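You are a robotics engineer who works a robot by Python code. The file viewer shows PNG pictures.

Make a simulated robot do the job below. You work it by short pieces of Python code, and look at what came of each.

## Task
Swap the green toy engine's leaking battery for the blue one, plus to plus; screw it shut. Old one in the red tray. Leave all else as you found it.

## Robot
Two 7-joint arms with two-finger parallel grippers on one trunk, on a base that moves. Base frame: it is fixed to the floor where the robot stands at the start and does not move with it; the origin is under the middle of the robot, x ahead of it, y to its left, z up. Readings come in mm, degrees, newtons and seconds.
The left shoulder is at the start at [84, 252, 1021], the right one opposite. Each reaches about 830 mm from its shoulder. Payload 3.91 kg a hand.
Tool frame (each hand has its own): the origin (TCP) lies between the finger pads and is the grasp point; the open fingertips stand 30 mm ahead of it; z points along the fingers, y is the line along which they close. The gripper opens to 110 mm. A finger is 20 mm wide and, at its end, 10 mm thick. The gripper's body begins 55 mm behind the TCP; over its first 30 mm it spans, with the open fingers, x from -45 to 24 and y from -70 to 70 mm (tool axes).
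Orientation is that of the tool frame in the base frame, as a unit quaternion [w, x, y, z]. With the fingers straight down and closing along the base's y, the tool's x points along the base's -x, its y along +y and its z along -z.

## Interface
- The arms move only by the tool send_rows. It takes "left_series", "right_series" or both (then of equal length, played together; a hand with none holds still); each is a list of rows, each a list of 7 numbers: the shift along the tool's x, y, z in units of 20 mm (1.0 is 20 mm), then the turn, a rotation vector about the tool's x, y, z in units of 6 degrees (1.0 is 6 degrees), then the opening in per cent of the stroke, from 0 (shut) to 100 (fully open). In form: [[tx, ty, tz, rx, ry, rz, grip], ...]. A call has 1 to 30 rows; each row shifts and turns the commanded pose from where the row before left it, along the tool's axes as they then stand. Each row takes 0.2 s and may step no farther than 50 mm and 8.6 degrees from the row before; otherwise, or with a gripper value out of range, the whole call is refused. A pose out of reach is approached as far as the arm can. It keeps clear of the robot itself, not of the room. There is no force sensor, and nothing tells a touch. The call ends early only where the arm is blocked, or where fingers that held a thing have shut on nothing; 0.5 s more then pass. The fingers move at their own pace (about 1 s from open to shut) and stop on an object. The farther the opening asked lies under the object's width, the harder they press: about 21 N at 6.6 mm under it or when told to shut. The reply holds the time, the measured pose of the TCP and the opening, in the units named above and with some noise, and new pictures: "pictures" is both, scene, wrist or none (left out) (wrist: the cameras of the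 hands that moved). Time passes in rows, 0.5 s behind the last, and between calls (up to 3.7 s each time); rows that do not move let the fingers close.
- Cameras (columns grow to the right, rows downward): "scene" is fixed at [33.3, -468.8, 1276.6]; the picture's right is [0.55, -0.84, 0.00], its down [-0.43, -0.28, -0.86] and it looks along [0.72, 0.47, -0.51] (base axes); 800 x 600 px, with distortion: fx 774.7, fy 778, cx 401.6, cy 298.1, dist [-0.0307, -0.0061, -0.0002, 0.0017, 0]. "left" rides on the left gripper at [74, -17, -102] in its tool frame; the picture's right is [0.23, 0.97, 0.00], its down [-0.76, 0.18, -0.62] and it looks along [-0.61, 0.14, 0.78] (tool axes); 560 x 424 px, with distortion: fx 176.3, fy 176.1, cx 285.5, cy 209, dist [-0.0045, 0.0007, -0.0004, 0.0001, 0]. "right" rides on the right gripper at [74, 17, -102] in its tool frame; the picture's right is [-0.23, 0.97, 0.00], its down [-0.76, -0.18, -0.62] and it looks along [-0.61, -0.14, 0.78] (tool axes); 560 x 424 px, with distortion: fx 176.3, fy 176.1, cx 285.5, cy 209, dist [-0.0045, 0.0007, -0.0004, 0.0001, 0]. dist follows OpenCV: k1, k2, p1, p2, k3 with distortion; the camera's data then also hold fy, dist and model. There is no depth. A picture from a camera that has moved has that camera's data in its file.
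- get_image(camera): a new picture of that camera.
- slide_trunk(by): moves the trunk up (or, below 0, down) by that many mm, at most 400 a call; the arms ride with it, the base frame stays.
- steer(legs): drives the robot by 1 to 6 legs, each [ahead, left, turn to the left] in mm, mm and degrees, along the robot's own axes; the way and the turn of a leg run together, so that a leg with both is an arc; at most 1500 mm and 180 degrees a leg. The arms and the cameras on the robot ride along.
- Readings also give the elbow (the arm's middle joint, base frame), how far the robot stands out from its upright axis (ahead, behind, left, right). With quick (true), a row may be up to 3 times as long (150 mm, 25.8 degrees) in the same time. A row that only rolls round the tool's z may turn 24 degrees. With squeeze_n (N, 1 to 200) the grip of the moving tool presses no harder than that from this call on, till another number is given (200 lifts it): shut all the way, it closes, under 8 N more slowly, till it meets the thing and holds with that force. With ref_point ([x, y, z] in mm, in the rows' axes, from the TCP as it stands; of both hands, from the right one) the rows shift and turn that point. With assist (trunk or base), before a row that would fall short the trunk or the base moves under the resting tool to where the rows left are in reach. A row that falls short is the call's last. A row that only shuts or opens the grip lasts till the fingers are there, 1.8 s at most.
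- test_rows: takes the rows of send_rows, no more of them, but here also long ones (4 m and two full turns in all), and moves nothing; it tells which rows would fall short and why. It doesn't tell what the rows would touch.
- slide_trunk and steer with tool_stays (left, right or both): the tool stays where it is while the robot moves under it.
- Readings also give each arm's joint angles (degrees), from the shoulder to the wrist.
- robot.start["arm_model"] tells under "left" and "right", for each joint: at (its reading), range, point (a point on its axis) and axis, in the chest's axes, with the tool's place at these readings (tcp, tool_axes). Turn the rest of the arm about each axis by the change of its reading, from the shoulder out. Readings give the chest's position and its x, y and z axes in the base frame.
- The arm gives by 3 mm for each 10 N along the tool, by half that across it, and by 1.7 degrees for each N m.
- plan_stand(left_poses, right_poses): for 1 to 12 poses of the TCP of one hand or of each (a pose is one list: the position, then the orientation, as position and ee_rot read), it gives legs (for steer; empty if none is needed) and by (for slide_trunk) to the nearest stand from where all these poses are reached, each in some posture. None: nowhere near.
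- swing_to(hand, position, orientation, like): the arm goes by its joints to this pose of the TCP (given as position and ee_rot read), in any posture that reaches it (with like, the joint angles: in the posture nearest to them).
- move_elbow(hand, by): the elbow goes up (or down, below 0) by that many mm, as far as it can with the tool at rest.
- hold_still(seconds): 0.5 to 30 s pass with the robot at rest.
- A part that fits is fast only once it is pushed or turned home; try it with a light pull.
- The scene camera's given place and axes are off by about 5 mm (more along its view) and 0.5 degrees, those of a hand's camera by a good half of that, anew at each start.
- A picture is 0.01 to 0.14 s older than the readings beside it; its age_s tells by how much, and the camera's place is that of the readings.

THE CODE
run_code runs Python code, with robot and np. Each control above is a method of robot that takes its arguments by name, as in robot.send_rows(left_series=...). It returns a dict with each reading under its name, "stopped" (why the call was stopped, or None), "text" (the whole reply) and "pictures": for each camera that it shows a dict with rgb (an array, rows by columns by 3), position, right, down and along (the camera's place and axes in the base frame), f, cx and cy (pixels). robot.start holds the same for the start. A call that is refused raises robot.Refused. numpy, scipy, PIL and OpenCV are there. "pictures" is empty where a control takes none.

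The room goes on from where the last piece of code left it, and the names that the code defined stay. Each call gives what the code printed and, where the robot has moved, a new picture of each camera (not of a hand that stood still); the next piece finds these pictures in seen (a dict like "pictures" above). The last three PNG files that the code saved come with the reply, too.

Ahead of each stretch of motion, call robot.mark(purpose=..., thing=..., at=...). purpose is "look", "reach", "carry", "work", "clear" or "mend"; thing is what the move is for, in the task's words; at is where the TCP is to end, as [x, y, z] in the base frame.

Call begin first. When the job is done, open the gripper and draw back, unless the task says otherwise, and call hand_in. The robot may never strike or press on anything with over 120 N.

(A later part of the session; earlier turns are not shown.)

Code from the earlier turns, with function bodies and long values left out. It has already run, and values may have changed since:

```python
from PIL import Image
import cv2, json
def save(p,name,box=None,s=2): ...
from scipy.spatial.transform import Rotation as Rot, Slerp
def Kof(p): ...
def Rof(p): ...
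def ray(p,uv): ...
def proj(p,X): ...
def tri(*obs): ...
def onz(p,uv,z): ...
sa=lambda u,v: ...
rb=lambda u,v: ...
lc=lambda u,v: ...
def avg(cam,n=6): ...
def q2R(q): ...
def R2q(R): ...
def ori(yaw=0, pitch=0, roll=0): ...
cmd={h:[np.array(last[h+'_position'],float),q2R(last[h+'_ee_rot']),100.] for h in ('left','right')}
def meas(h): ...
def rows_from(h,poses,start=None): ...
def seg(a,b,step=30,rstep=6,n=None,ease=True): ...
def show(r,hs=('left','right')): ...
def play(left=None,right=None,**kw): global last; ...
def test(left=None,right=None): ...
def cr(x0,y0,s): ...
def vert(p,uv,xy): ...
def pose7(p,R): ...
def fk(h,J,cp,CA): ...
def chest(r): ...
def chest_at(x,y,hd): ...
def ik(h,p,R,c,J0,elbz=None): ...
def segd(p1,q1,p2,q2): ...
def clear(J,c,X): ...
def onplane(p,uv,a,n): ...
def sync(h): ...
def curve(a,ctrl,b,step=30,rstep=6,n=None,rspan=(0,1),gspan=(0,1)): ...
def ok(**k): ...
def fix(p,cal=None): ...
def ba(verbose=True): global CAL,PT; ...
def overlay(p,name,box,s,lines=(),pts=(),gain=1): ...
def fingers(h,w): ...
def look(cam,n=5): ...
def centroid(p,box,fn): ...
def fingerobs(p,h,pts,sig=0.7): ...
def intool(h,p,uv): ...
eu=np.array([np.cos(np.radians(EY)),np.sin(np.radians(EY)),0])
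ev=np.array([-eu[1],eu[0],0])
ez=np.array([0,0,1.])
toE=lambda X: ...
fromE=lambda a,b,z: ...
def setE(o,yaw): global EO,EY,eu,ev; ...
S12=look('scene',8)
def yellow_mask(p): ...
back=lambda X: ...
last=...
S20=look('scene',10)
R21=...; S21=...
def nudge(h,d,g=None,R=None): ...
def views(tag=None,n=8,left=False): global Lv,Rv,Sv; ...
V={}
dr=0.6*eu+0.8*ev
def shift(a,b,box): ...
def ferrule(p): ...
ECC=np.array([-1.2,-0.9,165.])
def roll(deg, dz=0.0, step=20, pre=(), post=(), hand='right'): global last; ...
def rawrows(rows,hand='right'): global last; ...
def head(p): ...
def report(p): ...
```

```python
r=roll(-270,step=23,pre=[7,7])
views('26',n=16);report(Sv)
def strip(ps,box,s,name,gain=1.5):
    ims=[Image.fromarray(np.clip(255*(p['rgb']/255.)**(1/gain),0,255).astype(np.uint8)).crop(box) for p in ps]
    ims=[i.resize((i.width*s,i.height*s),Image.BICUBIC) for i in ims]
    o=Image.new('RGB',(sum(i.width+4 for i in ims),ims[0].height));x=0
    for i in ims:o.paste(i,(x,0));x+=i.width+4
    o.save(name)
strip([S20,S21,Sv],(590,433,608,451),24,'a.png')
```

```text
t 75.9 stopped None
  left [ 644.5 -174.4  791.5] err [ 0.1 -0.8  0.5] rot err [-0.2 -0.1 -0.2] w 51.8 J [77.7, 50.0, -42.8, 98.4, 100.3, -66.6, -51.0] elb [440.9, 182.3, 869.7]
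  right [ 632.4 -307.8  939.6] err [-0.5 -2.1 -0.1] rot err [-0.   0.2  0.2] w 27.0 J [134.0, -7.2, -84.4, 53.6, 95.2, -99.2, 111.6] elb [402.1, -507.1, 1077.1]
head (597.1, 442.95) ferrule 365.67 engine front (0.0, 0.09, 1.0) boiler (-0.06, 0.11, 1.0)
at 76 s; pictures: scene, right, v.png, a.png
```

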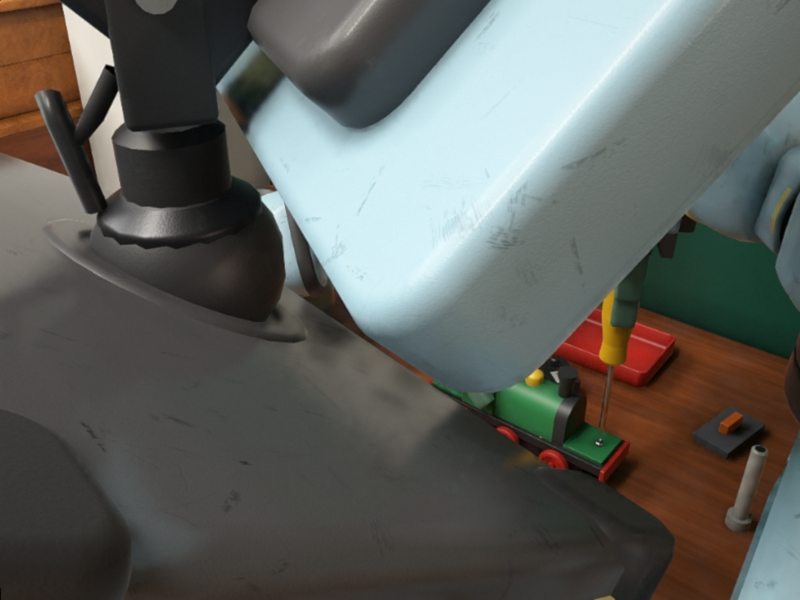

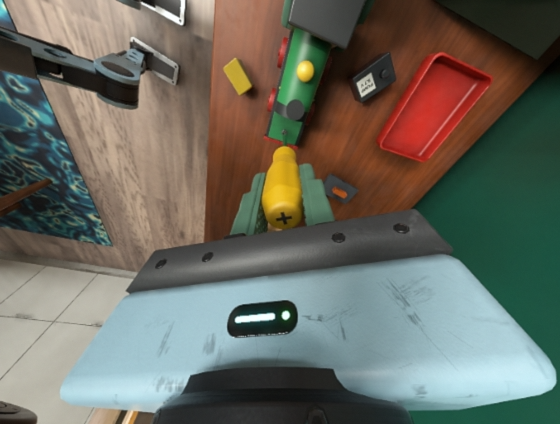

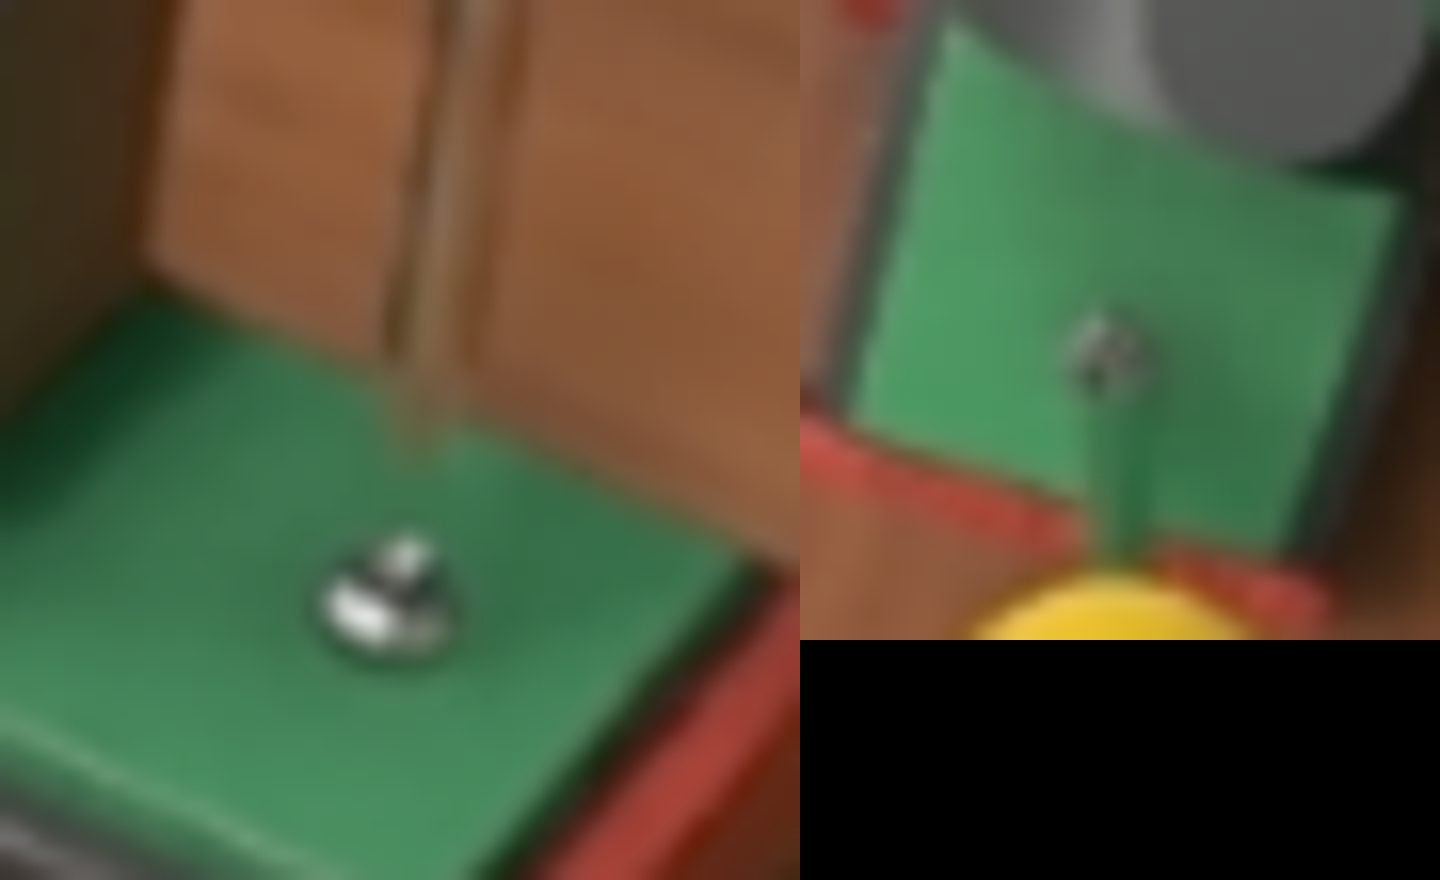

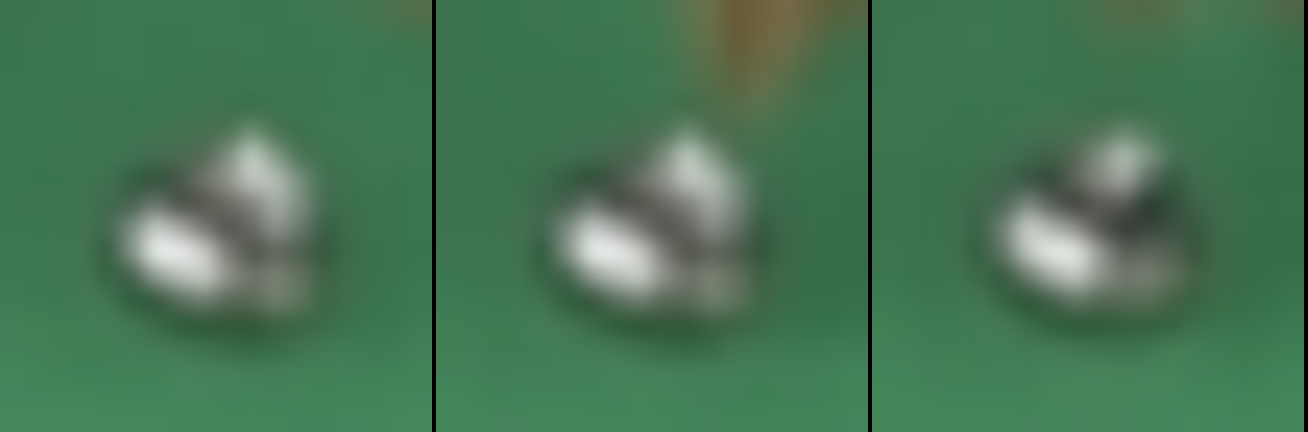

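```python
def stroke(deg,down=14,up=14,dxy=(0,0),back=True,step=22.5):
    R=cmd['right'][1];g=0
    t=R.inv().apply([dxy[0],dxy[1],0])/20
    rows=[]
    if down: rows+=[[t[0],t[1],down*0.5/20,0,0,0,g],[0,0,down*0.3/20,0,0,0,g],[0,0,down*0.2/20,0,0,0,g]]
    sg=np.sign(deg);rem=abs(deg)-12;n=int(np.ceil(rem/23.9))
    rows+=[[0,0,0,0,0,-sg*2,g]]+[[0,0,0,0,0,-sg*rem/n/6,g]]*n
    if back:
        n=int(np.ceil(abs(deg)/23.9))
        rows+=[[0,0,-up*0.6/20,0,0,0,g],[0,0,-up*0.4/20,0,0,0,g]]+[[0,0,0,0,0,deg/n/6,g]]*n
    return rawrows(rows)
r=stroke(270,down=14.5,up=13,dxy=(-1.1,0.8))
views('27',n=12);report(Sv)
strip([S20,V['26'][0],Sv],(590,433,608,451),24,'a.png')
```

```text
t 82.2 stopped None
  left [ 644.5 -174.4  791.3] err [ 0.1 -0.8  0.3] rot err [-0.2 -0.1 -0.2] w 51.8 J [77.7, 50.0, -42.8, 98.4, 100.3, -66.6, -51.0] elb [440.9, 182.3, 869.7]
  right [ 630.2 -305.2  937.9] err [-1.6 -0.3 -0.3] rot err [-0.1 -0.2  0. ] w 27.0 J [134.2, -6.7, -85.0, 55.5, 95.5, -98.4, 113.1] elb [399.7, -506.1, 1078.0]
head (597.34, 442.18) ferrule 367.82 engine front (-0.05, 0.06, 1.0) boiler (-0.13, 0.08, 1.0)
at 82 s; pictures: scene, right, v.png, a.png
```

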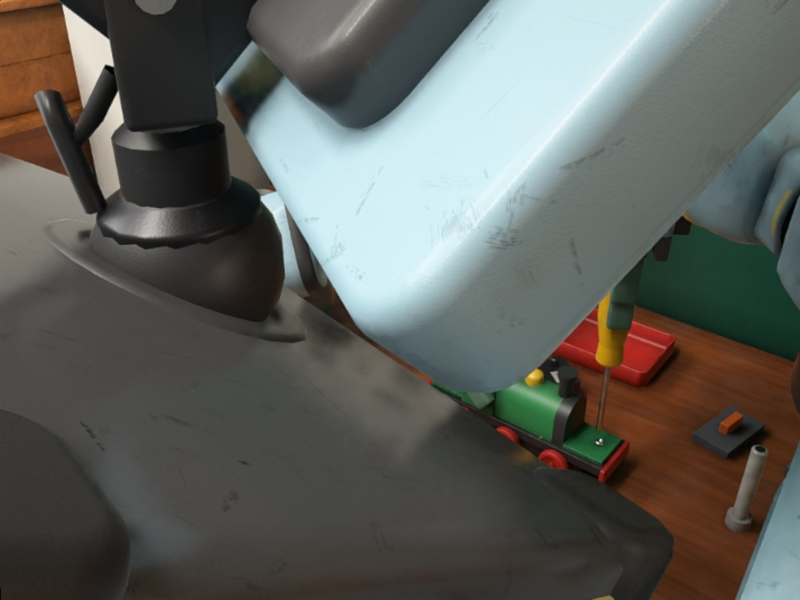

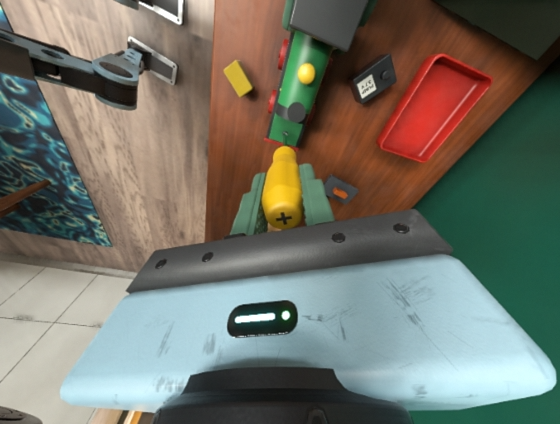

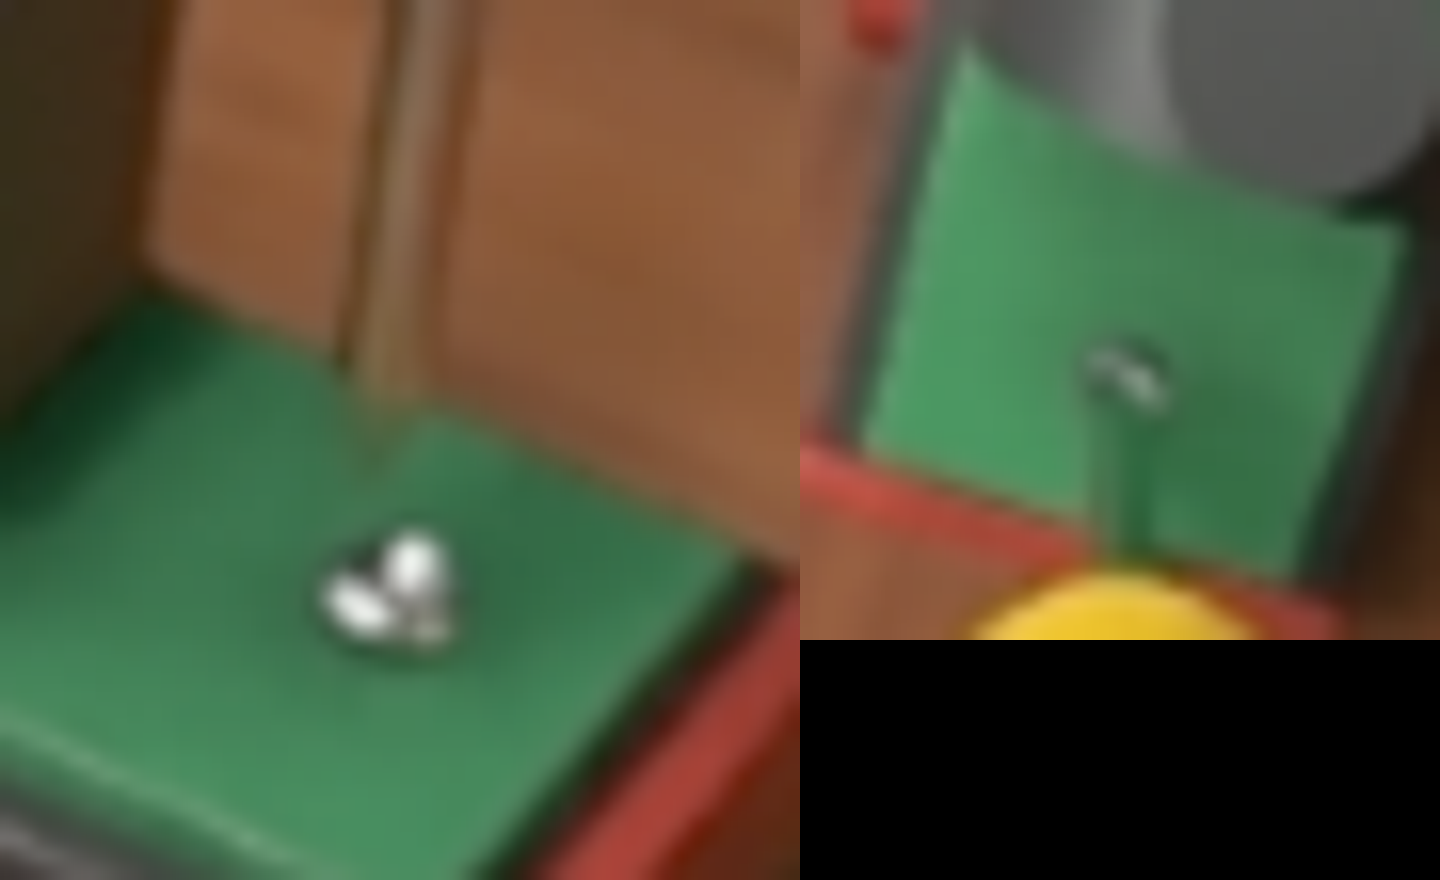

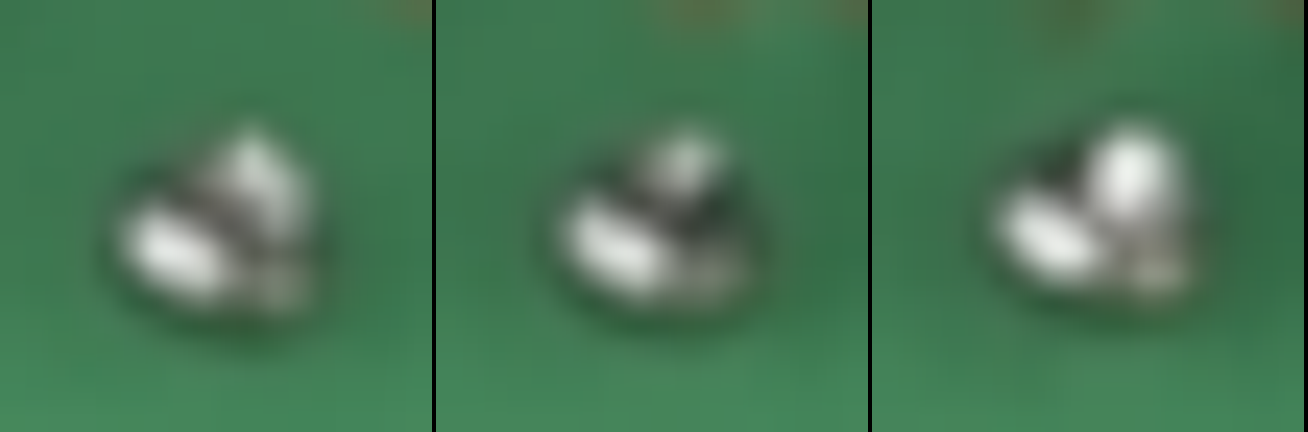

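```python
def head(p,y0=None):
    b=p['rgb'][...,2].astype(float);yy,xx=np.mgrid[0:600,0:800]
    sub=cv2.GaussianBlur(b,(0,0),0.8)
    # lower-left highlight: follow the line along which the head rises
    best=max(((sub[y,int(round(596.9+(443-y)*0.15))],y) for y in range(432,446)))[1]
    c=np.array([596.9+(443-best)*0.15,best],float)
    for i in range(8):
        w=np.clip(b-60,0,None)*np.exp(-(((xx-c[0])**2+(yy-c[1])**2)/(2*1.3**2)))
        c=np.array([(w*xx).sum(),(w*yy).sum()])/w.sum()
    return round(float(c[0]),2),round(float(c[1]),2)
print([head(p) for p in (S20,S21,V['22'][0],V['23'][0],V['24'][0],V['25'][0],V['26'][0],V['27'][0])])
r=stroke(270,down=12.6,up=13,dxy=(0.5,-0.5))
views('28',n=12);report(Sv)
strip([S20,V['27'][0],Sv],(590,430,608,451),24,'a.png')
```

```text
[(596.9, 443.05), (596.9, 443.05), (596.89, 443.06), (596.86, 443.07), (596.93, 443.09), (597.21, 443.05), (597.2, 442.95), (597.42, 442.36)]
t 88.5 stopped None
  left [ 644.6 -174.5  791.3] err [ 0.2 -0.9  0.3] rot err [-0.3  0.  -0.2] w 51.8 J [77.8, 50.1, -43.6, 98.1, 100.6, -66.0, -51.5] elb [443.3, 184.3, 873.8]
  right [ 633.5 -306.2  938.1] err [ 1.2 -0.8 -0.5] rot err [-0.1  0.2  0.2] w 27.0 J [133.9, -7.6, -85.3, 53.5, 95.6, -98.5, 111.9] elb [397.6, -501.7, 1080.9]
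head (597.59, 442.34) ferrule 366.32 engine front (0.11, -0.09, 0.95) boiler (0.03, -0.01, 0.99)
at 88 s; pictures: scene, v.png, a.png
```

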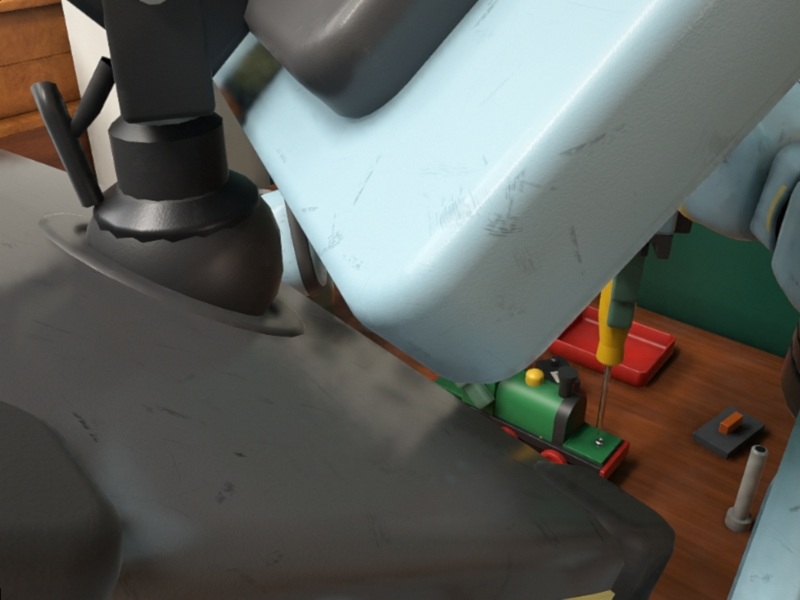

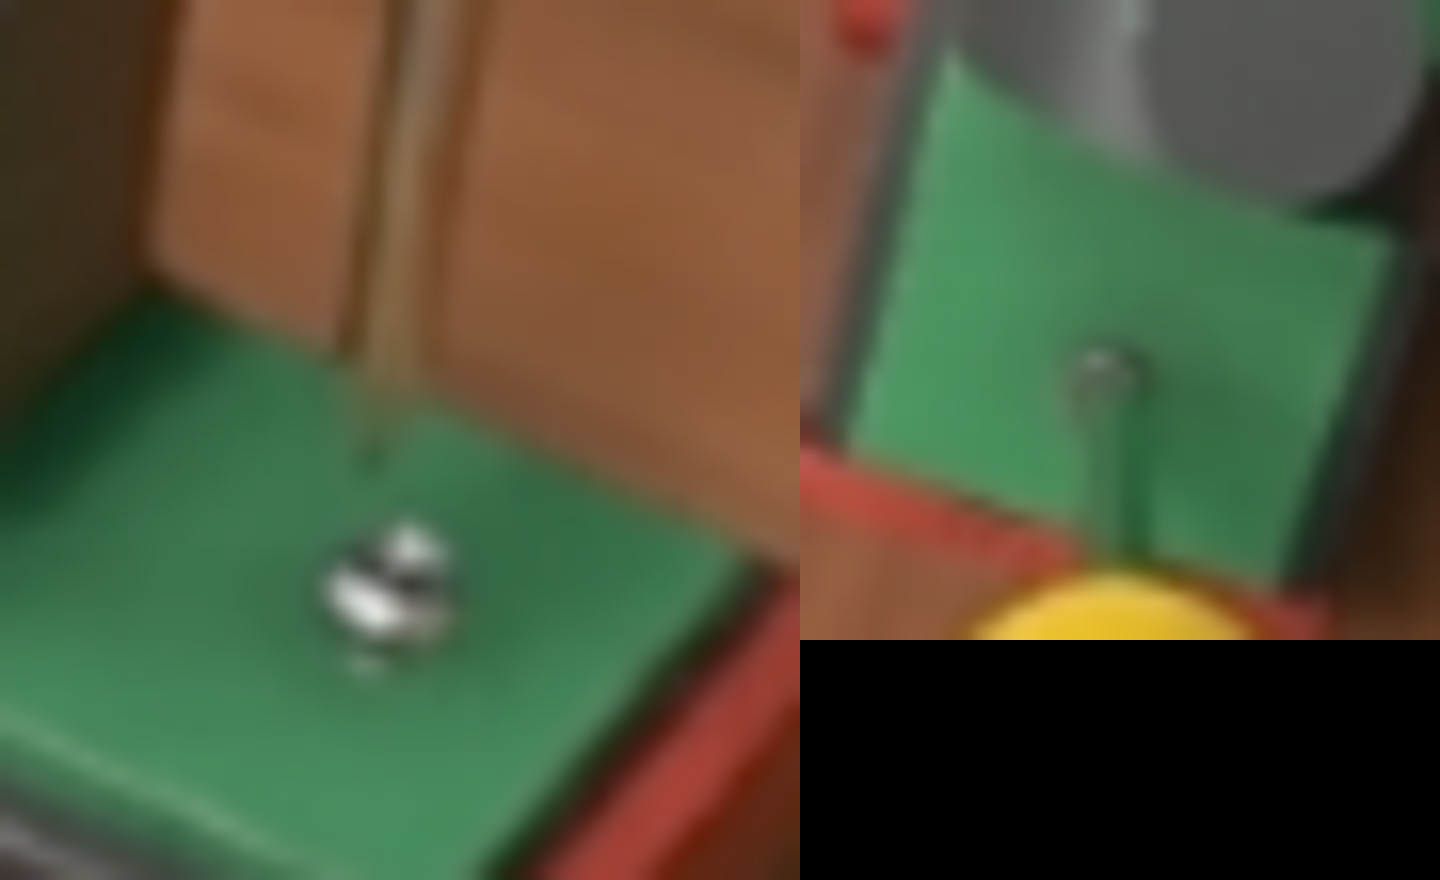

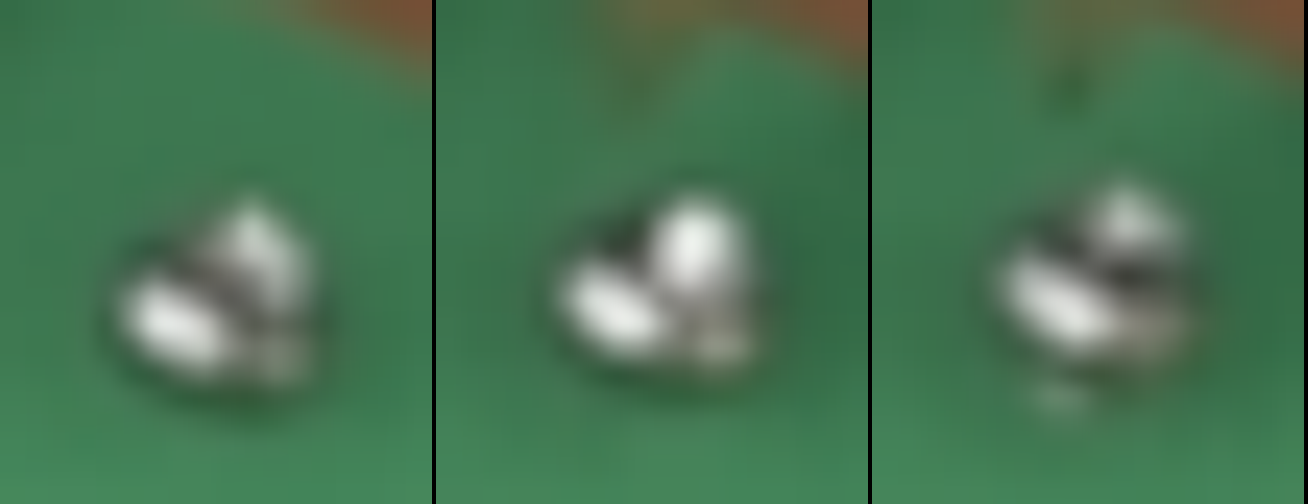

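```python
def head2(p):
    im=p['rgb'].astype(float)[434:452,590:609];gr=(im[...,1]-(im[...,0]+im[...,2])/2)/(im.mean(2)+25)
    bg=np.median(gr[-3:]);w=np.clip((0.75*bg-gr)/(0.45*bg),0,1);yy,xx=np.mgrid[434:452,590:609]
    c=np.array([599.,441.])
    for i in range(5):
        ww=w*np.clip(6.3-np.hypot(xx-c[0],yy-c[1]),0,1);c=np.array([(ww*xx).sum(),(ww*yy).sum()])/ww.sum()
    return round(float(c[0]),2),round(float(c[1]),2),round(float(ww.sum()),1)
print([head2(p) for p in (S12,S20,V['26'][0],V['27'][0],V['28'][0])])
r=stroke(270,down=12.6,up=13,dxy=(-0.3,-0.7))
views('29',n=12);report(Sv);print(head2(Sv))
strip([S20,V['28'][0],Sv],(590,430,608,451),24,'a.png')
```

```text
[(598.92, 442.07, 51.7), (598.89, 442.04, 51.6), (598.78, 441.91, 48.3), (599.16, 441.54, 53.2), (599.03, 441.44, 56.1)]
t 94.9 stopped None
  left [ 644.5 -174.5  791.3] err [ 0.1 -0.9  0.3] rot err [-0.3  0.  -0.2] w 51.8 J [78.0, 50.3, -44.1, 98.1, 100.9, -65.7, -51.5] elb [445.3, 186.6, 873.9]
  right [ 631.5 -307.5  939.3] err [-0.5 -1.4  0.3] rot err [-0.   0.2  0. ] w 27.0 J [134.7, -7.0, -86.7, 54.3, 97.2, -97.6, 112.3] elb [403.0, -506.8, 1084.7]
head (597.55, 441.51) ferrule 366.71 engine front (0.0, -0.03, 0.95) boiler (-0.06, -0.02, 0.99)
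(599.1, 441.32, 61.4)
at 95 s; pictures: scene, v.png, a.png
```

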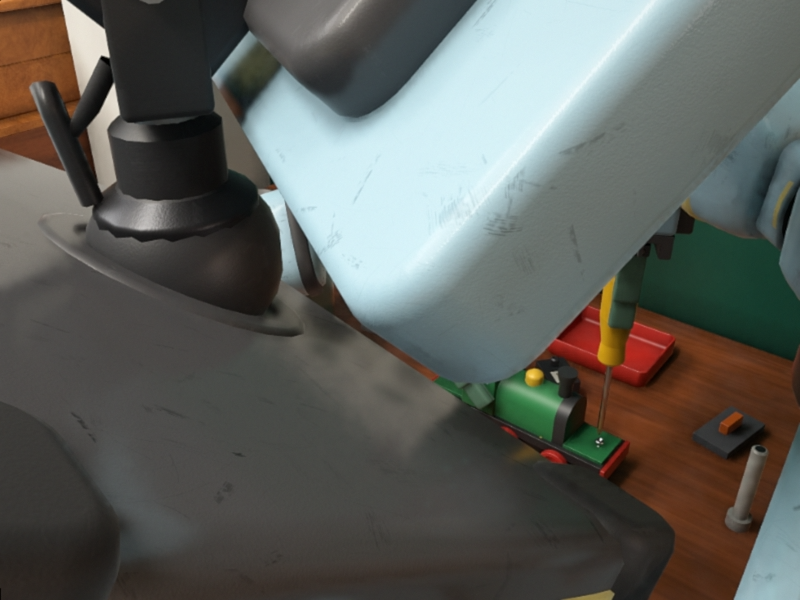

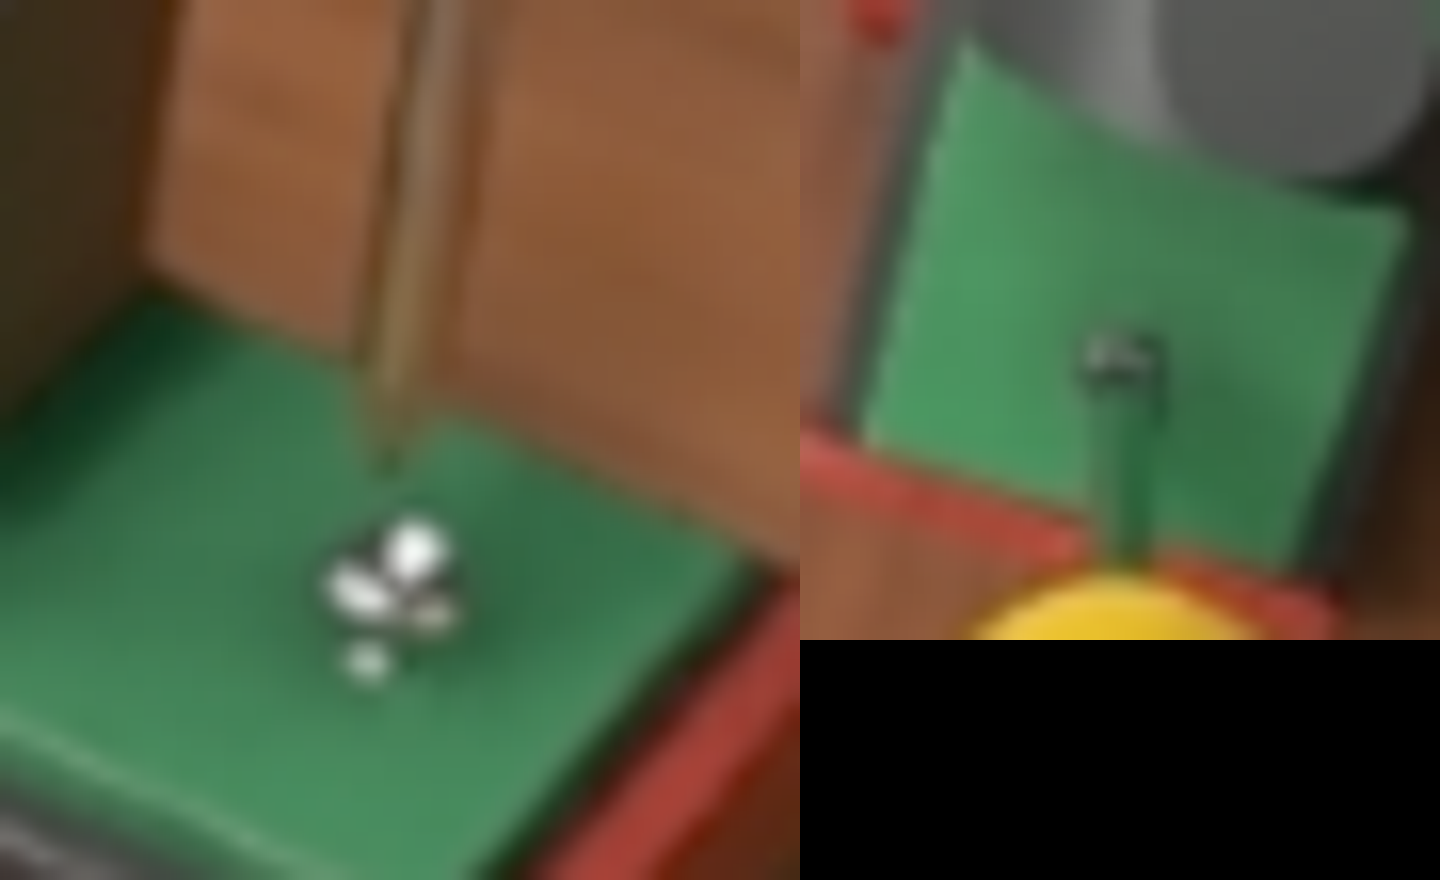

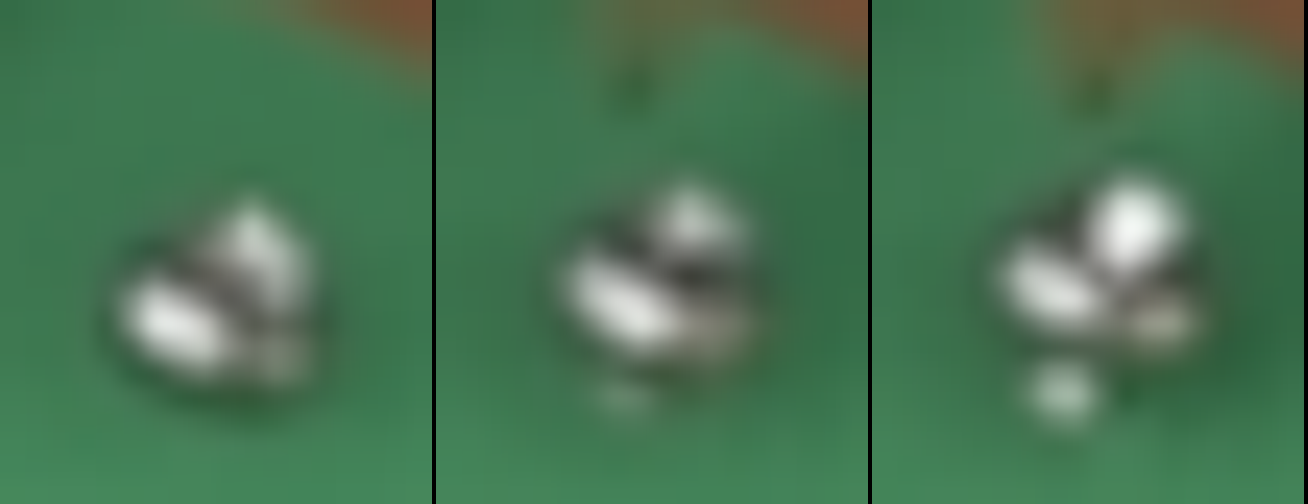

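```python
r=stroke(270,down=12.5,up=13,dxy=(0,-0.4))
views('30',n=12);report(Sv);print(head2(Sv))
strip([V['28'][0],V['29'][0],Sv],(590,430,608,451),24,'a.png')
```

```text
t 101.2 stopped None
  left [ 644.5 -174.5  791.4] err [ 0.1 -0.9  0.4] rot err [-0.  -0.1 -0.2] w 51.8 J [78.2, 50.3, -43.9, 98.3, 100.8, -65.9, -51.3] elb [441.8, 185.7, 872.3]
  right [ 632.2 -307.9  939.2] err [ 0.2 -1.4 -0.3] rot err [-0.1  0.3  0. ] w 27.0 J [135.7, -7.0, -88.1, 53.9, 98.9, -97.1, 111.7] elb [399.8, -507.7, 1089.4]
head (597.45, 441.46) ferrule 366.62 engine front (0.06, -0.07, 0.98) boiler (-0.04, 0.08, 1.0)
(599.05, 441.14, 63.7)
at 101 s; pictures: scene, v.png, a.png
```

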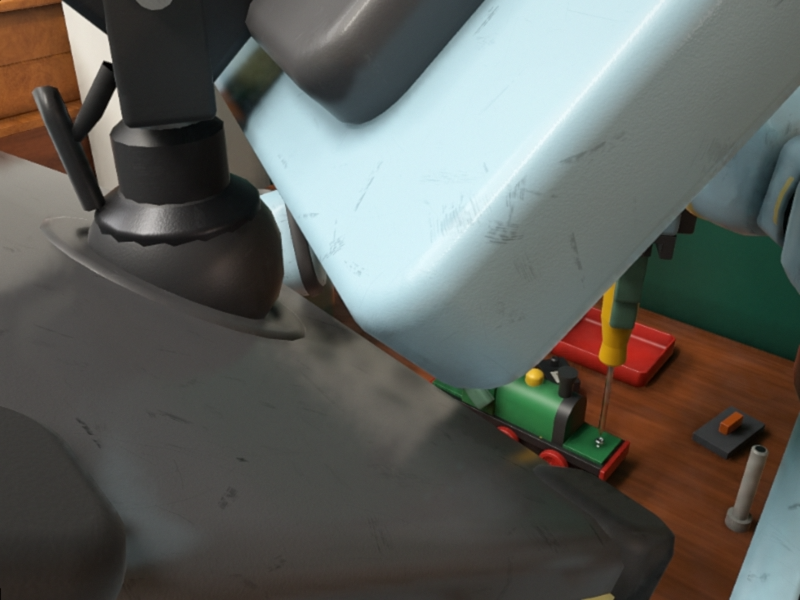

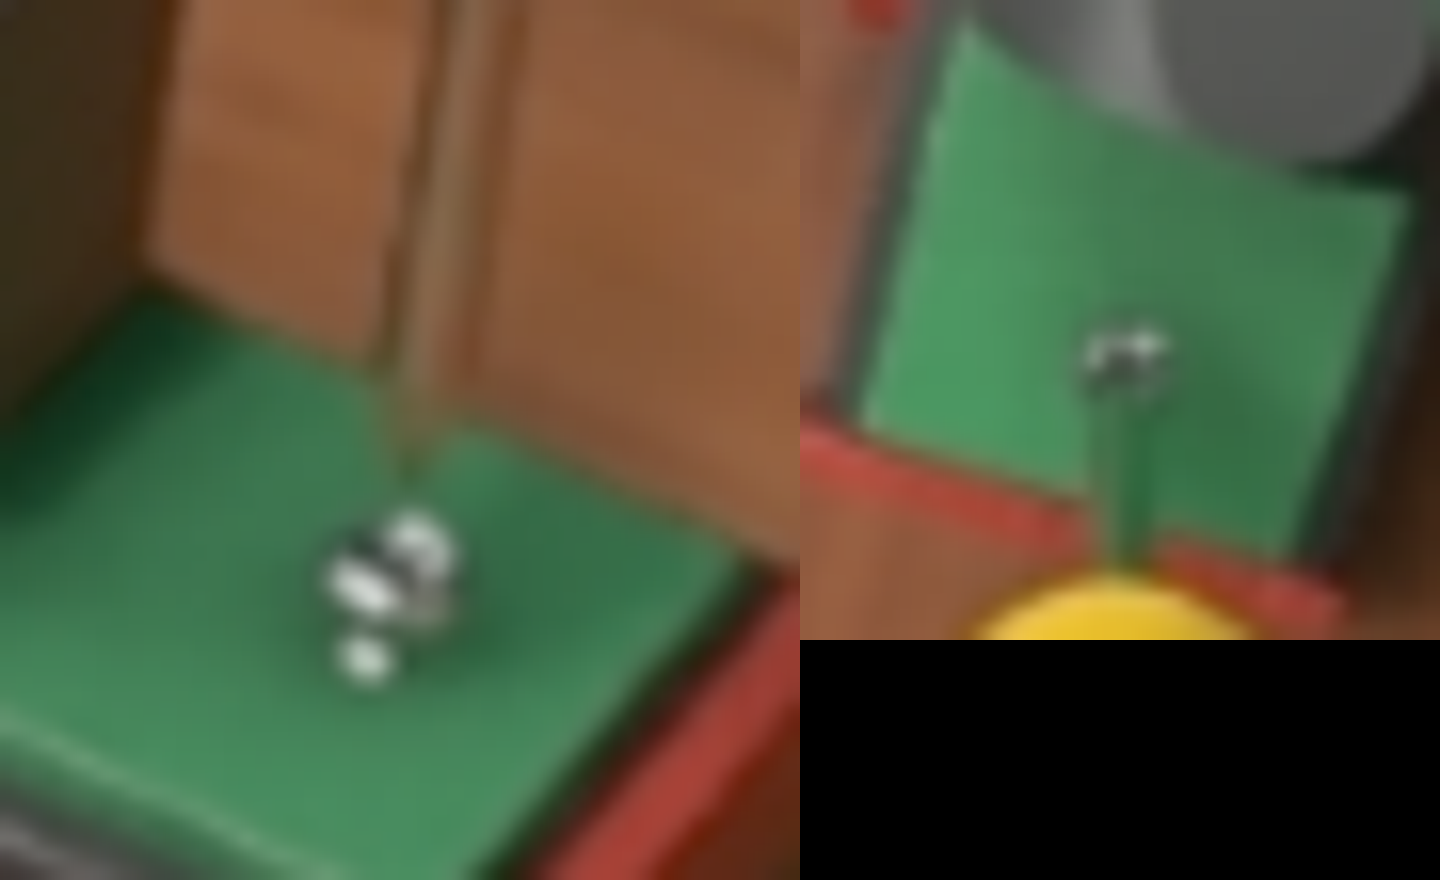

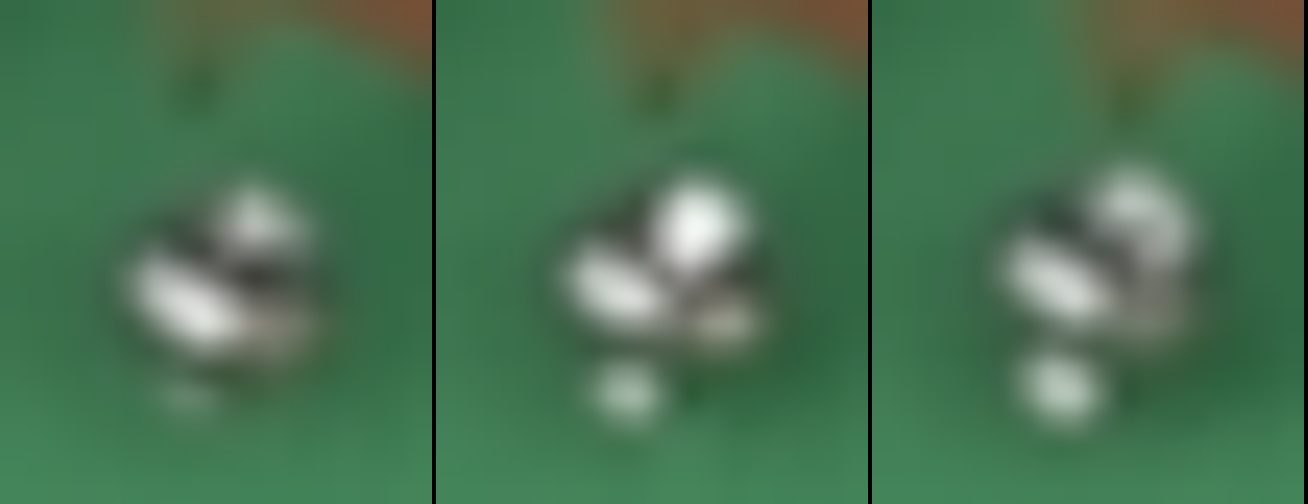

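```python
def topedge(p):
    b=p['rgb'][...,2].astype(float);prof=b[428:442,599:603].mean(1);bg=np.median(b[444:450,604:608]);pk=prof.max();lv=bg+0.4*(pk-bg)
    i=np.argmax(prof)
    while i>0 and prof[i]>lv:i-=1
    return round(428+i+(lv-prof[i])/(prof[i+1]-prof[i]),2)
def shank(p):
    b=p['rgb'][...,2].astype(float);bg=np.median(b[444:450,604:608]);return [int(x) for x in (b[438:449,596:599].mean(1)-bg)]
r=stroke(270,down=12.5,up=13,dxy=(0,0.2))
views('31',n=12);report(Sv)
for p in (S20,*[V[k][0] for k in ('26','27','28','29','30','31')]):print(topedge(p),head2(p),shank(p))
strip([V['29'][0],V['30'][0],Sv],(590,430,608,451),24,'a.png')
```

```text
t 107.5 stopped None
  left [ 644.6 -174.3  791.3] err [ 0.2 -0.7  0.3] rot err [-0.  -0.1 -0.2] w 51.8 J [78.2, 50.4, -44.1, 98.2, 100.9, -65.8, -51.4] elb [444.8, 187.1, 874.2]
  right [ 632.8 -308.4  938.9] err [ 0.8 -2.1 -1.1] rot err [-0.   0.4 -0.2] w 27.0 J [135.1, -7.2, -87.2, 53.5, 98.0, -97.7, 111.7] elb [399.5, -507.5, 1085.3]
head (597.53, 440.78) ferrule 365.79 engine front (-0.01, -0.11, 0.96) boiler (-0.13, -0.02, 1.0)
438.48 (598.89, 442.04, 51.6) [-1, 0, 0, 7, 75, 144, 91, 9, -13, -2, 4]
438.19 (598.78, 441.91, 48.3) [0, -1, -5, 13, 87, 137, 71, 0, -12, 0, 5]
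438.28 (599.16, 441.54, 53.2) [-2, -12, -2, 56, 135, 137, 41, -12, -6, 1, 4]
437.57 (599.03, 441.44, 56.1) [1, -4, 4, 66, 126, 98, 21, -1, 15, 6, 2]
437.43 (599.1, 441.32, 61.4) [-3, -2, 33, 106, 126, 43, -2, 33, 61, 24, 4]
436.75 (599.05, 441.14, 63.7) [-1, -1, 49, 114, 98, 25, 13, 67, 80, 27, 2]
436.6 (599.01, 440.74, 63.7) [-10, 15, 91, 131, 62, 6, 10, 39, 38, 12, 3]
at 107 s; pictures: scene, v.png, a.png
```

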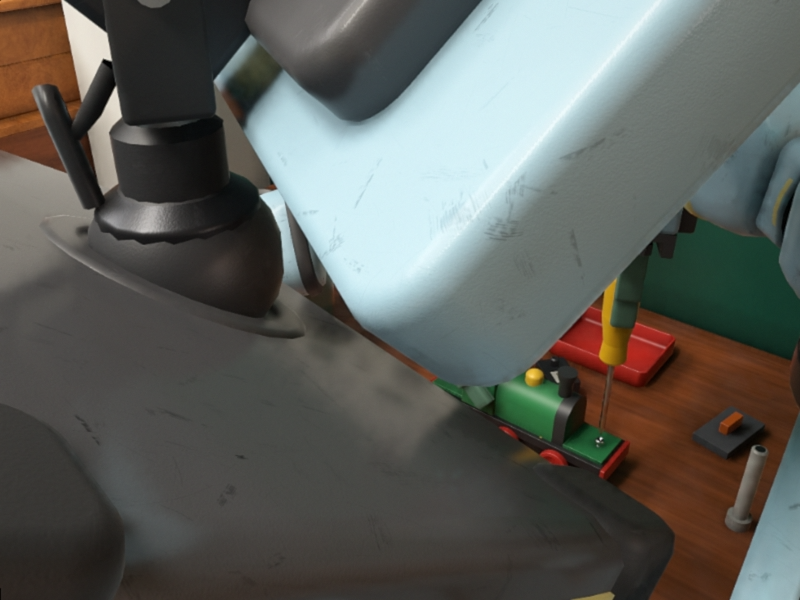

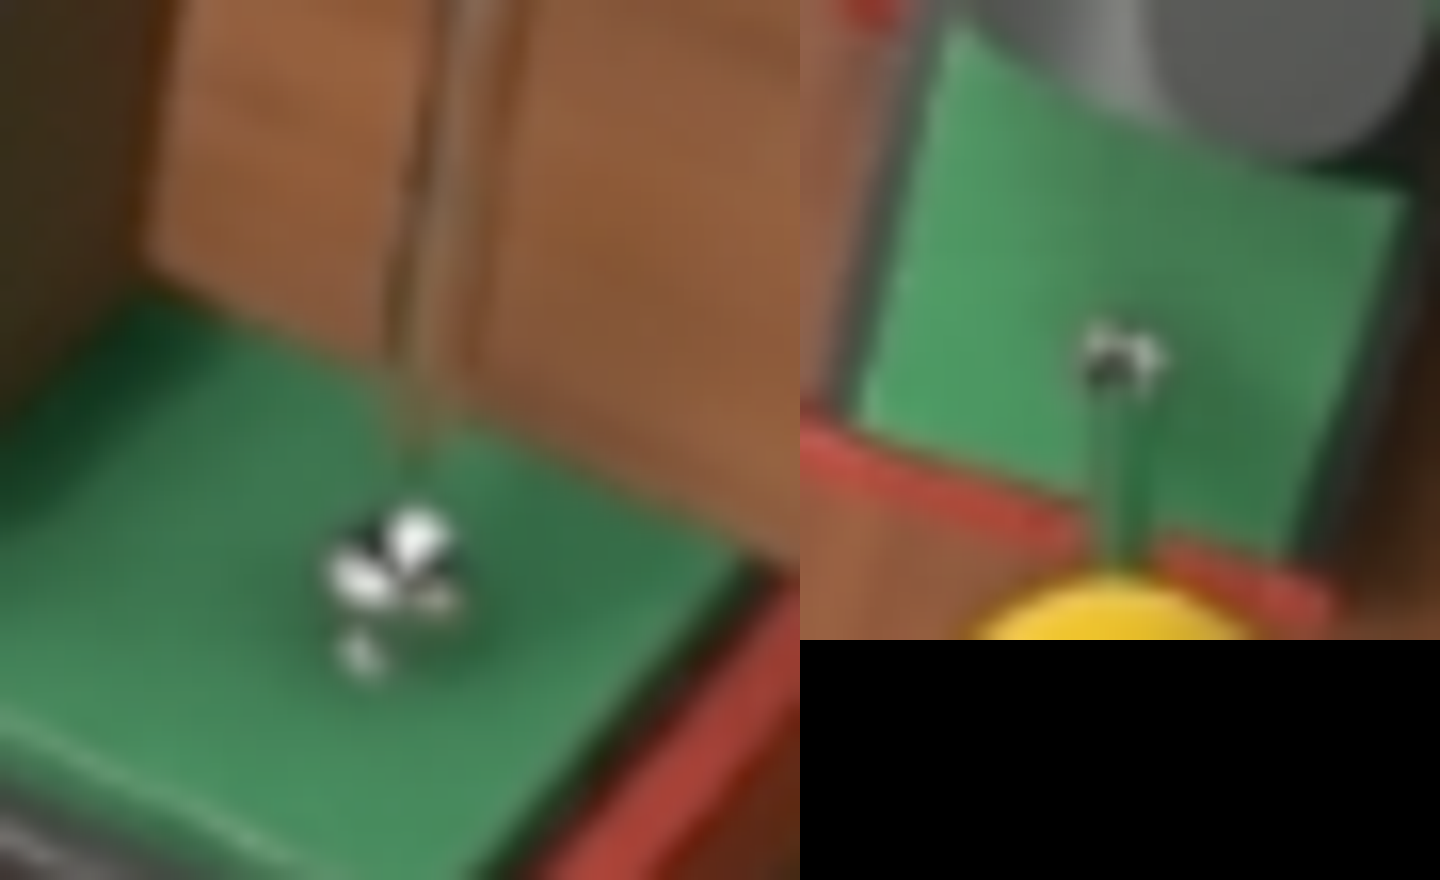

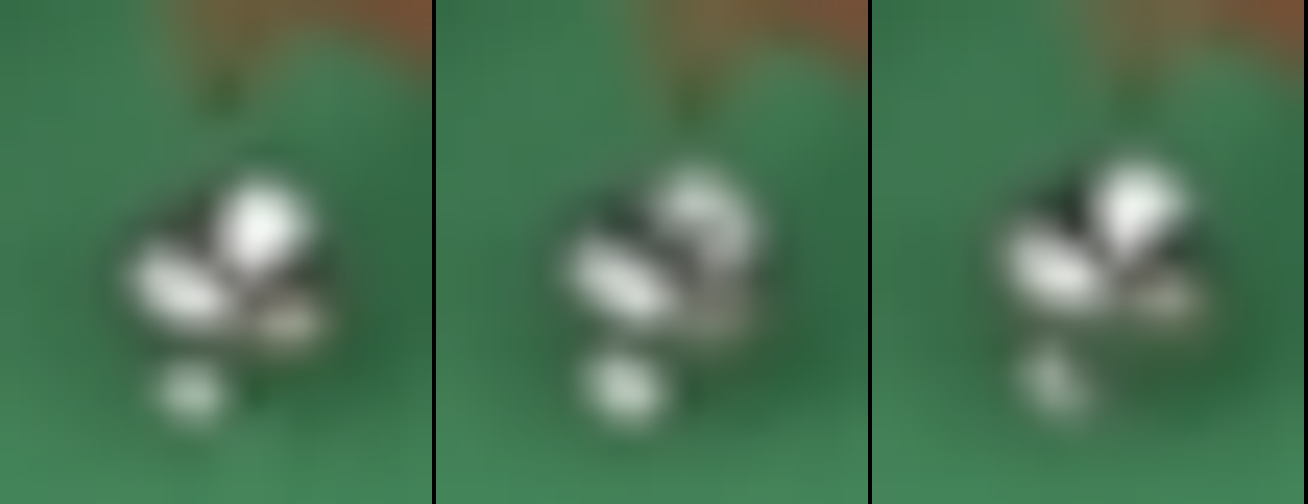

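```python
def hl(p,guess):
    b=p['rgb'][...,2].astype(float);bg=np.median(b[444:450,604:608]);x0=596.9+(443-guess)*0.15
    xs=np.arange(592,603);wx=np.clip(2-np.abs(xs-x0),0,1);prof=(b[425:450,592:603]*wx).sum(1)/wx.sum()-bg;ys=np.arange(425,450);c=guess
    for i in range(6):
        w=np.clip(prof,0,None)*np.clip(2.7-np.abs(ys-c),0,1);c=(w*ys).sum()/w.sum()
    return round(float(c),2)
H_=[443]
for p in (S20,*[V[k][0] for k in ('26','27','28','29','30','31')]):H_.append(hl(p,H_[-1]))
print(H_)
k=32;ps=[V['31'][0]]
for i in range(2):
    r=stroke(270,down=12.5,up=13,dxy=(0,0.2) if i==0 else (0,0))
    views(str(k),n=12);k+=1;ps.append(Sv);H_.append(hl(Sv,H_[-1]-0.3));print(H_[-1],topedge(Sv),head2(Sv))
    if r['stopped'] or not 0.15<H_[-2]-H_[-1]<1.0:break
strip(ps,(590,430,608,451),24,'a.png')
```

```text
[443, 443.04, 442.86, 442.43, 442.21, 441.58, 441.38, 440.85]
t 114.1 stopped None
  left [ 644.5 -174.5  791.4] err [ 0.1 -0.9  0.4] rot err [-0.  -0.1 -0.2] w 51.8 J [78.0, 50.2, -43.7, 98.3, 100.7, -66.0, -51.3] elb [443.4, 186.4, 873.2]
  right [ 633.1 -308.5  939. ] err [ 1.1 -2.4 -1.5] rot err [ 0.1  0.2 -0.3] w 27.0 J [136.0, -6.8, -88.7, 54.1, 99.6, -96.6, 112.1] elb [399.5, -503.7, 1089.4]
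440.42 436.21 (599.33, 440.68, 72.7)
t 120.4 stopped None
  left [ 644.5 -174.5  791.3] err [ 0.1 -0.9  0.3] rot err [-0.  -0.1 -0.2] w 51.8 J [78.3, 50.5, -44.2, 98.2, 101.0, -65.7, -51.4] elb [444.2, 189.1, 871.9]
  right [ 632.9 -308.5  940.8] err [ 0.9 -2.4 -0.2] rot err [ 0.1  0.2 -0.3] w 27.0 J [136.6, -7.0, -89.5, 53.8, 100.4, -96.3, 111.9] elb [397.4, -504.9, 1090.7]
440.54 435.93 (599.43, 440.75, 67.4)
at 120 s; pictures: scene, v.png, a.png
```

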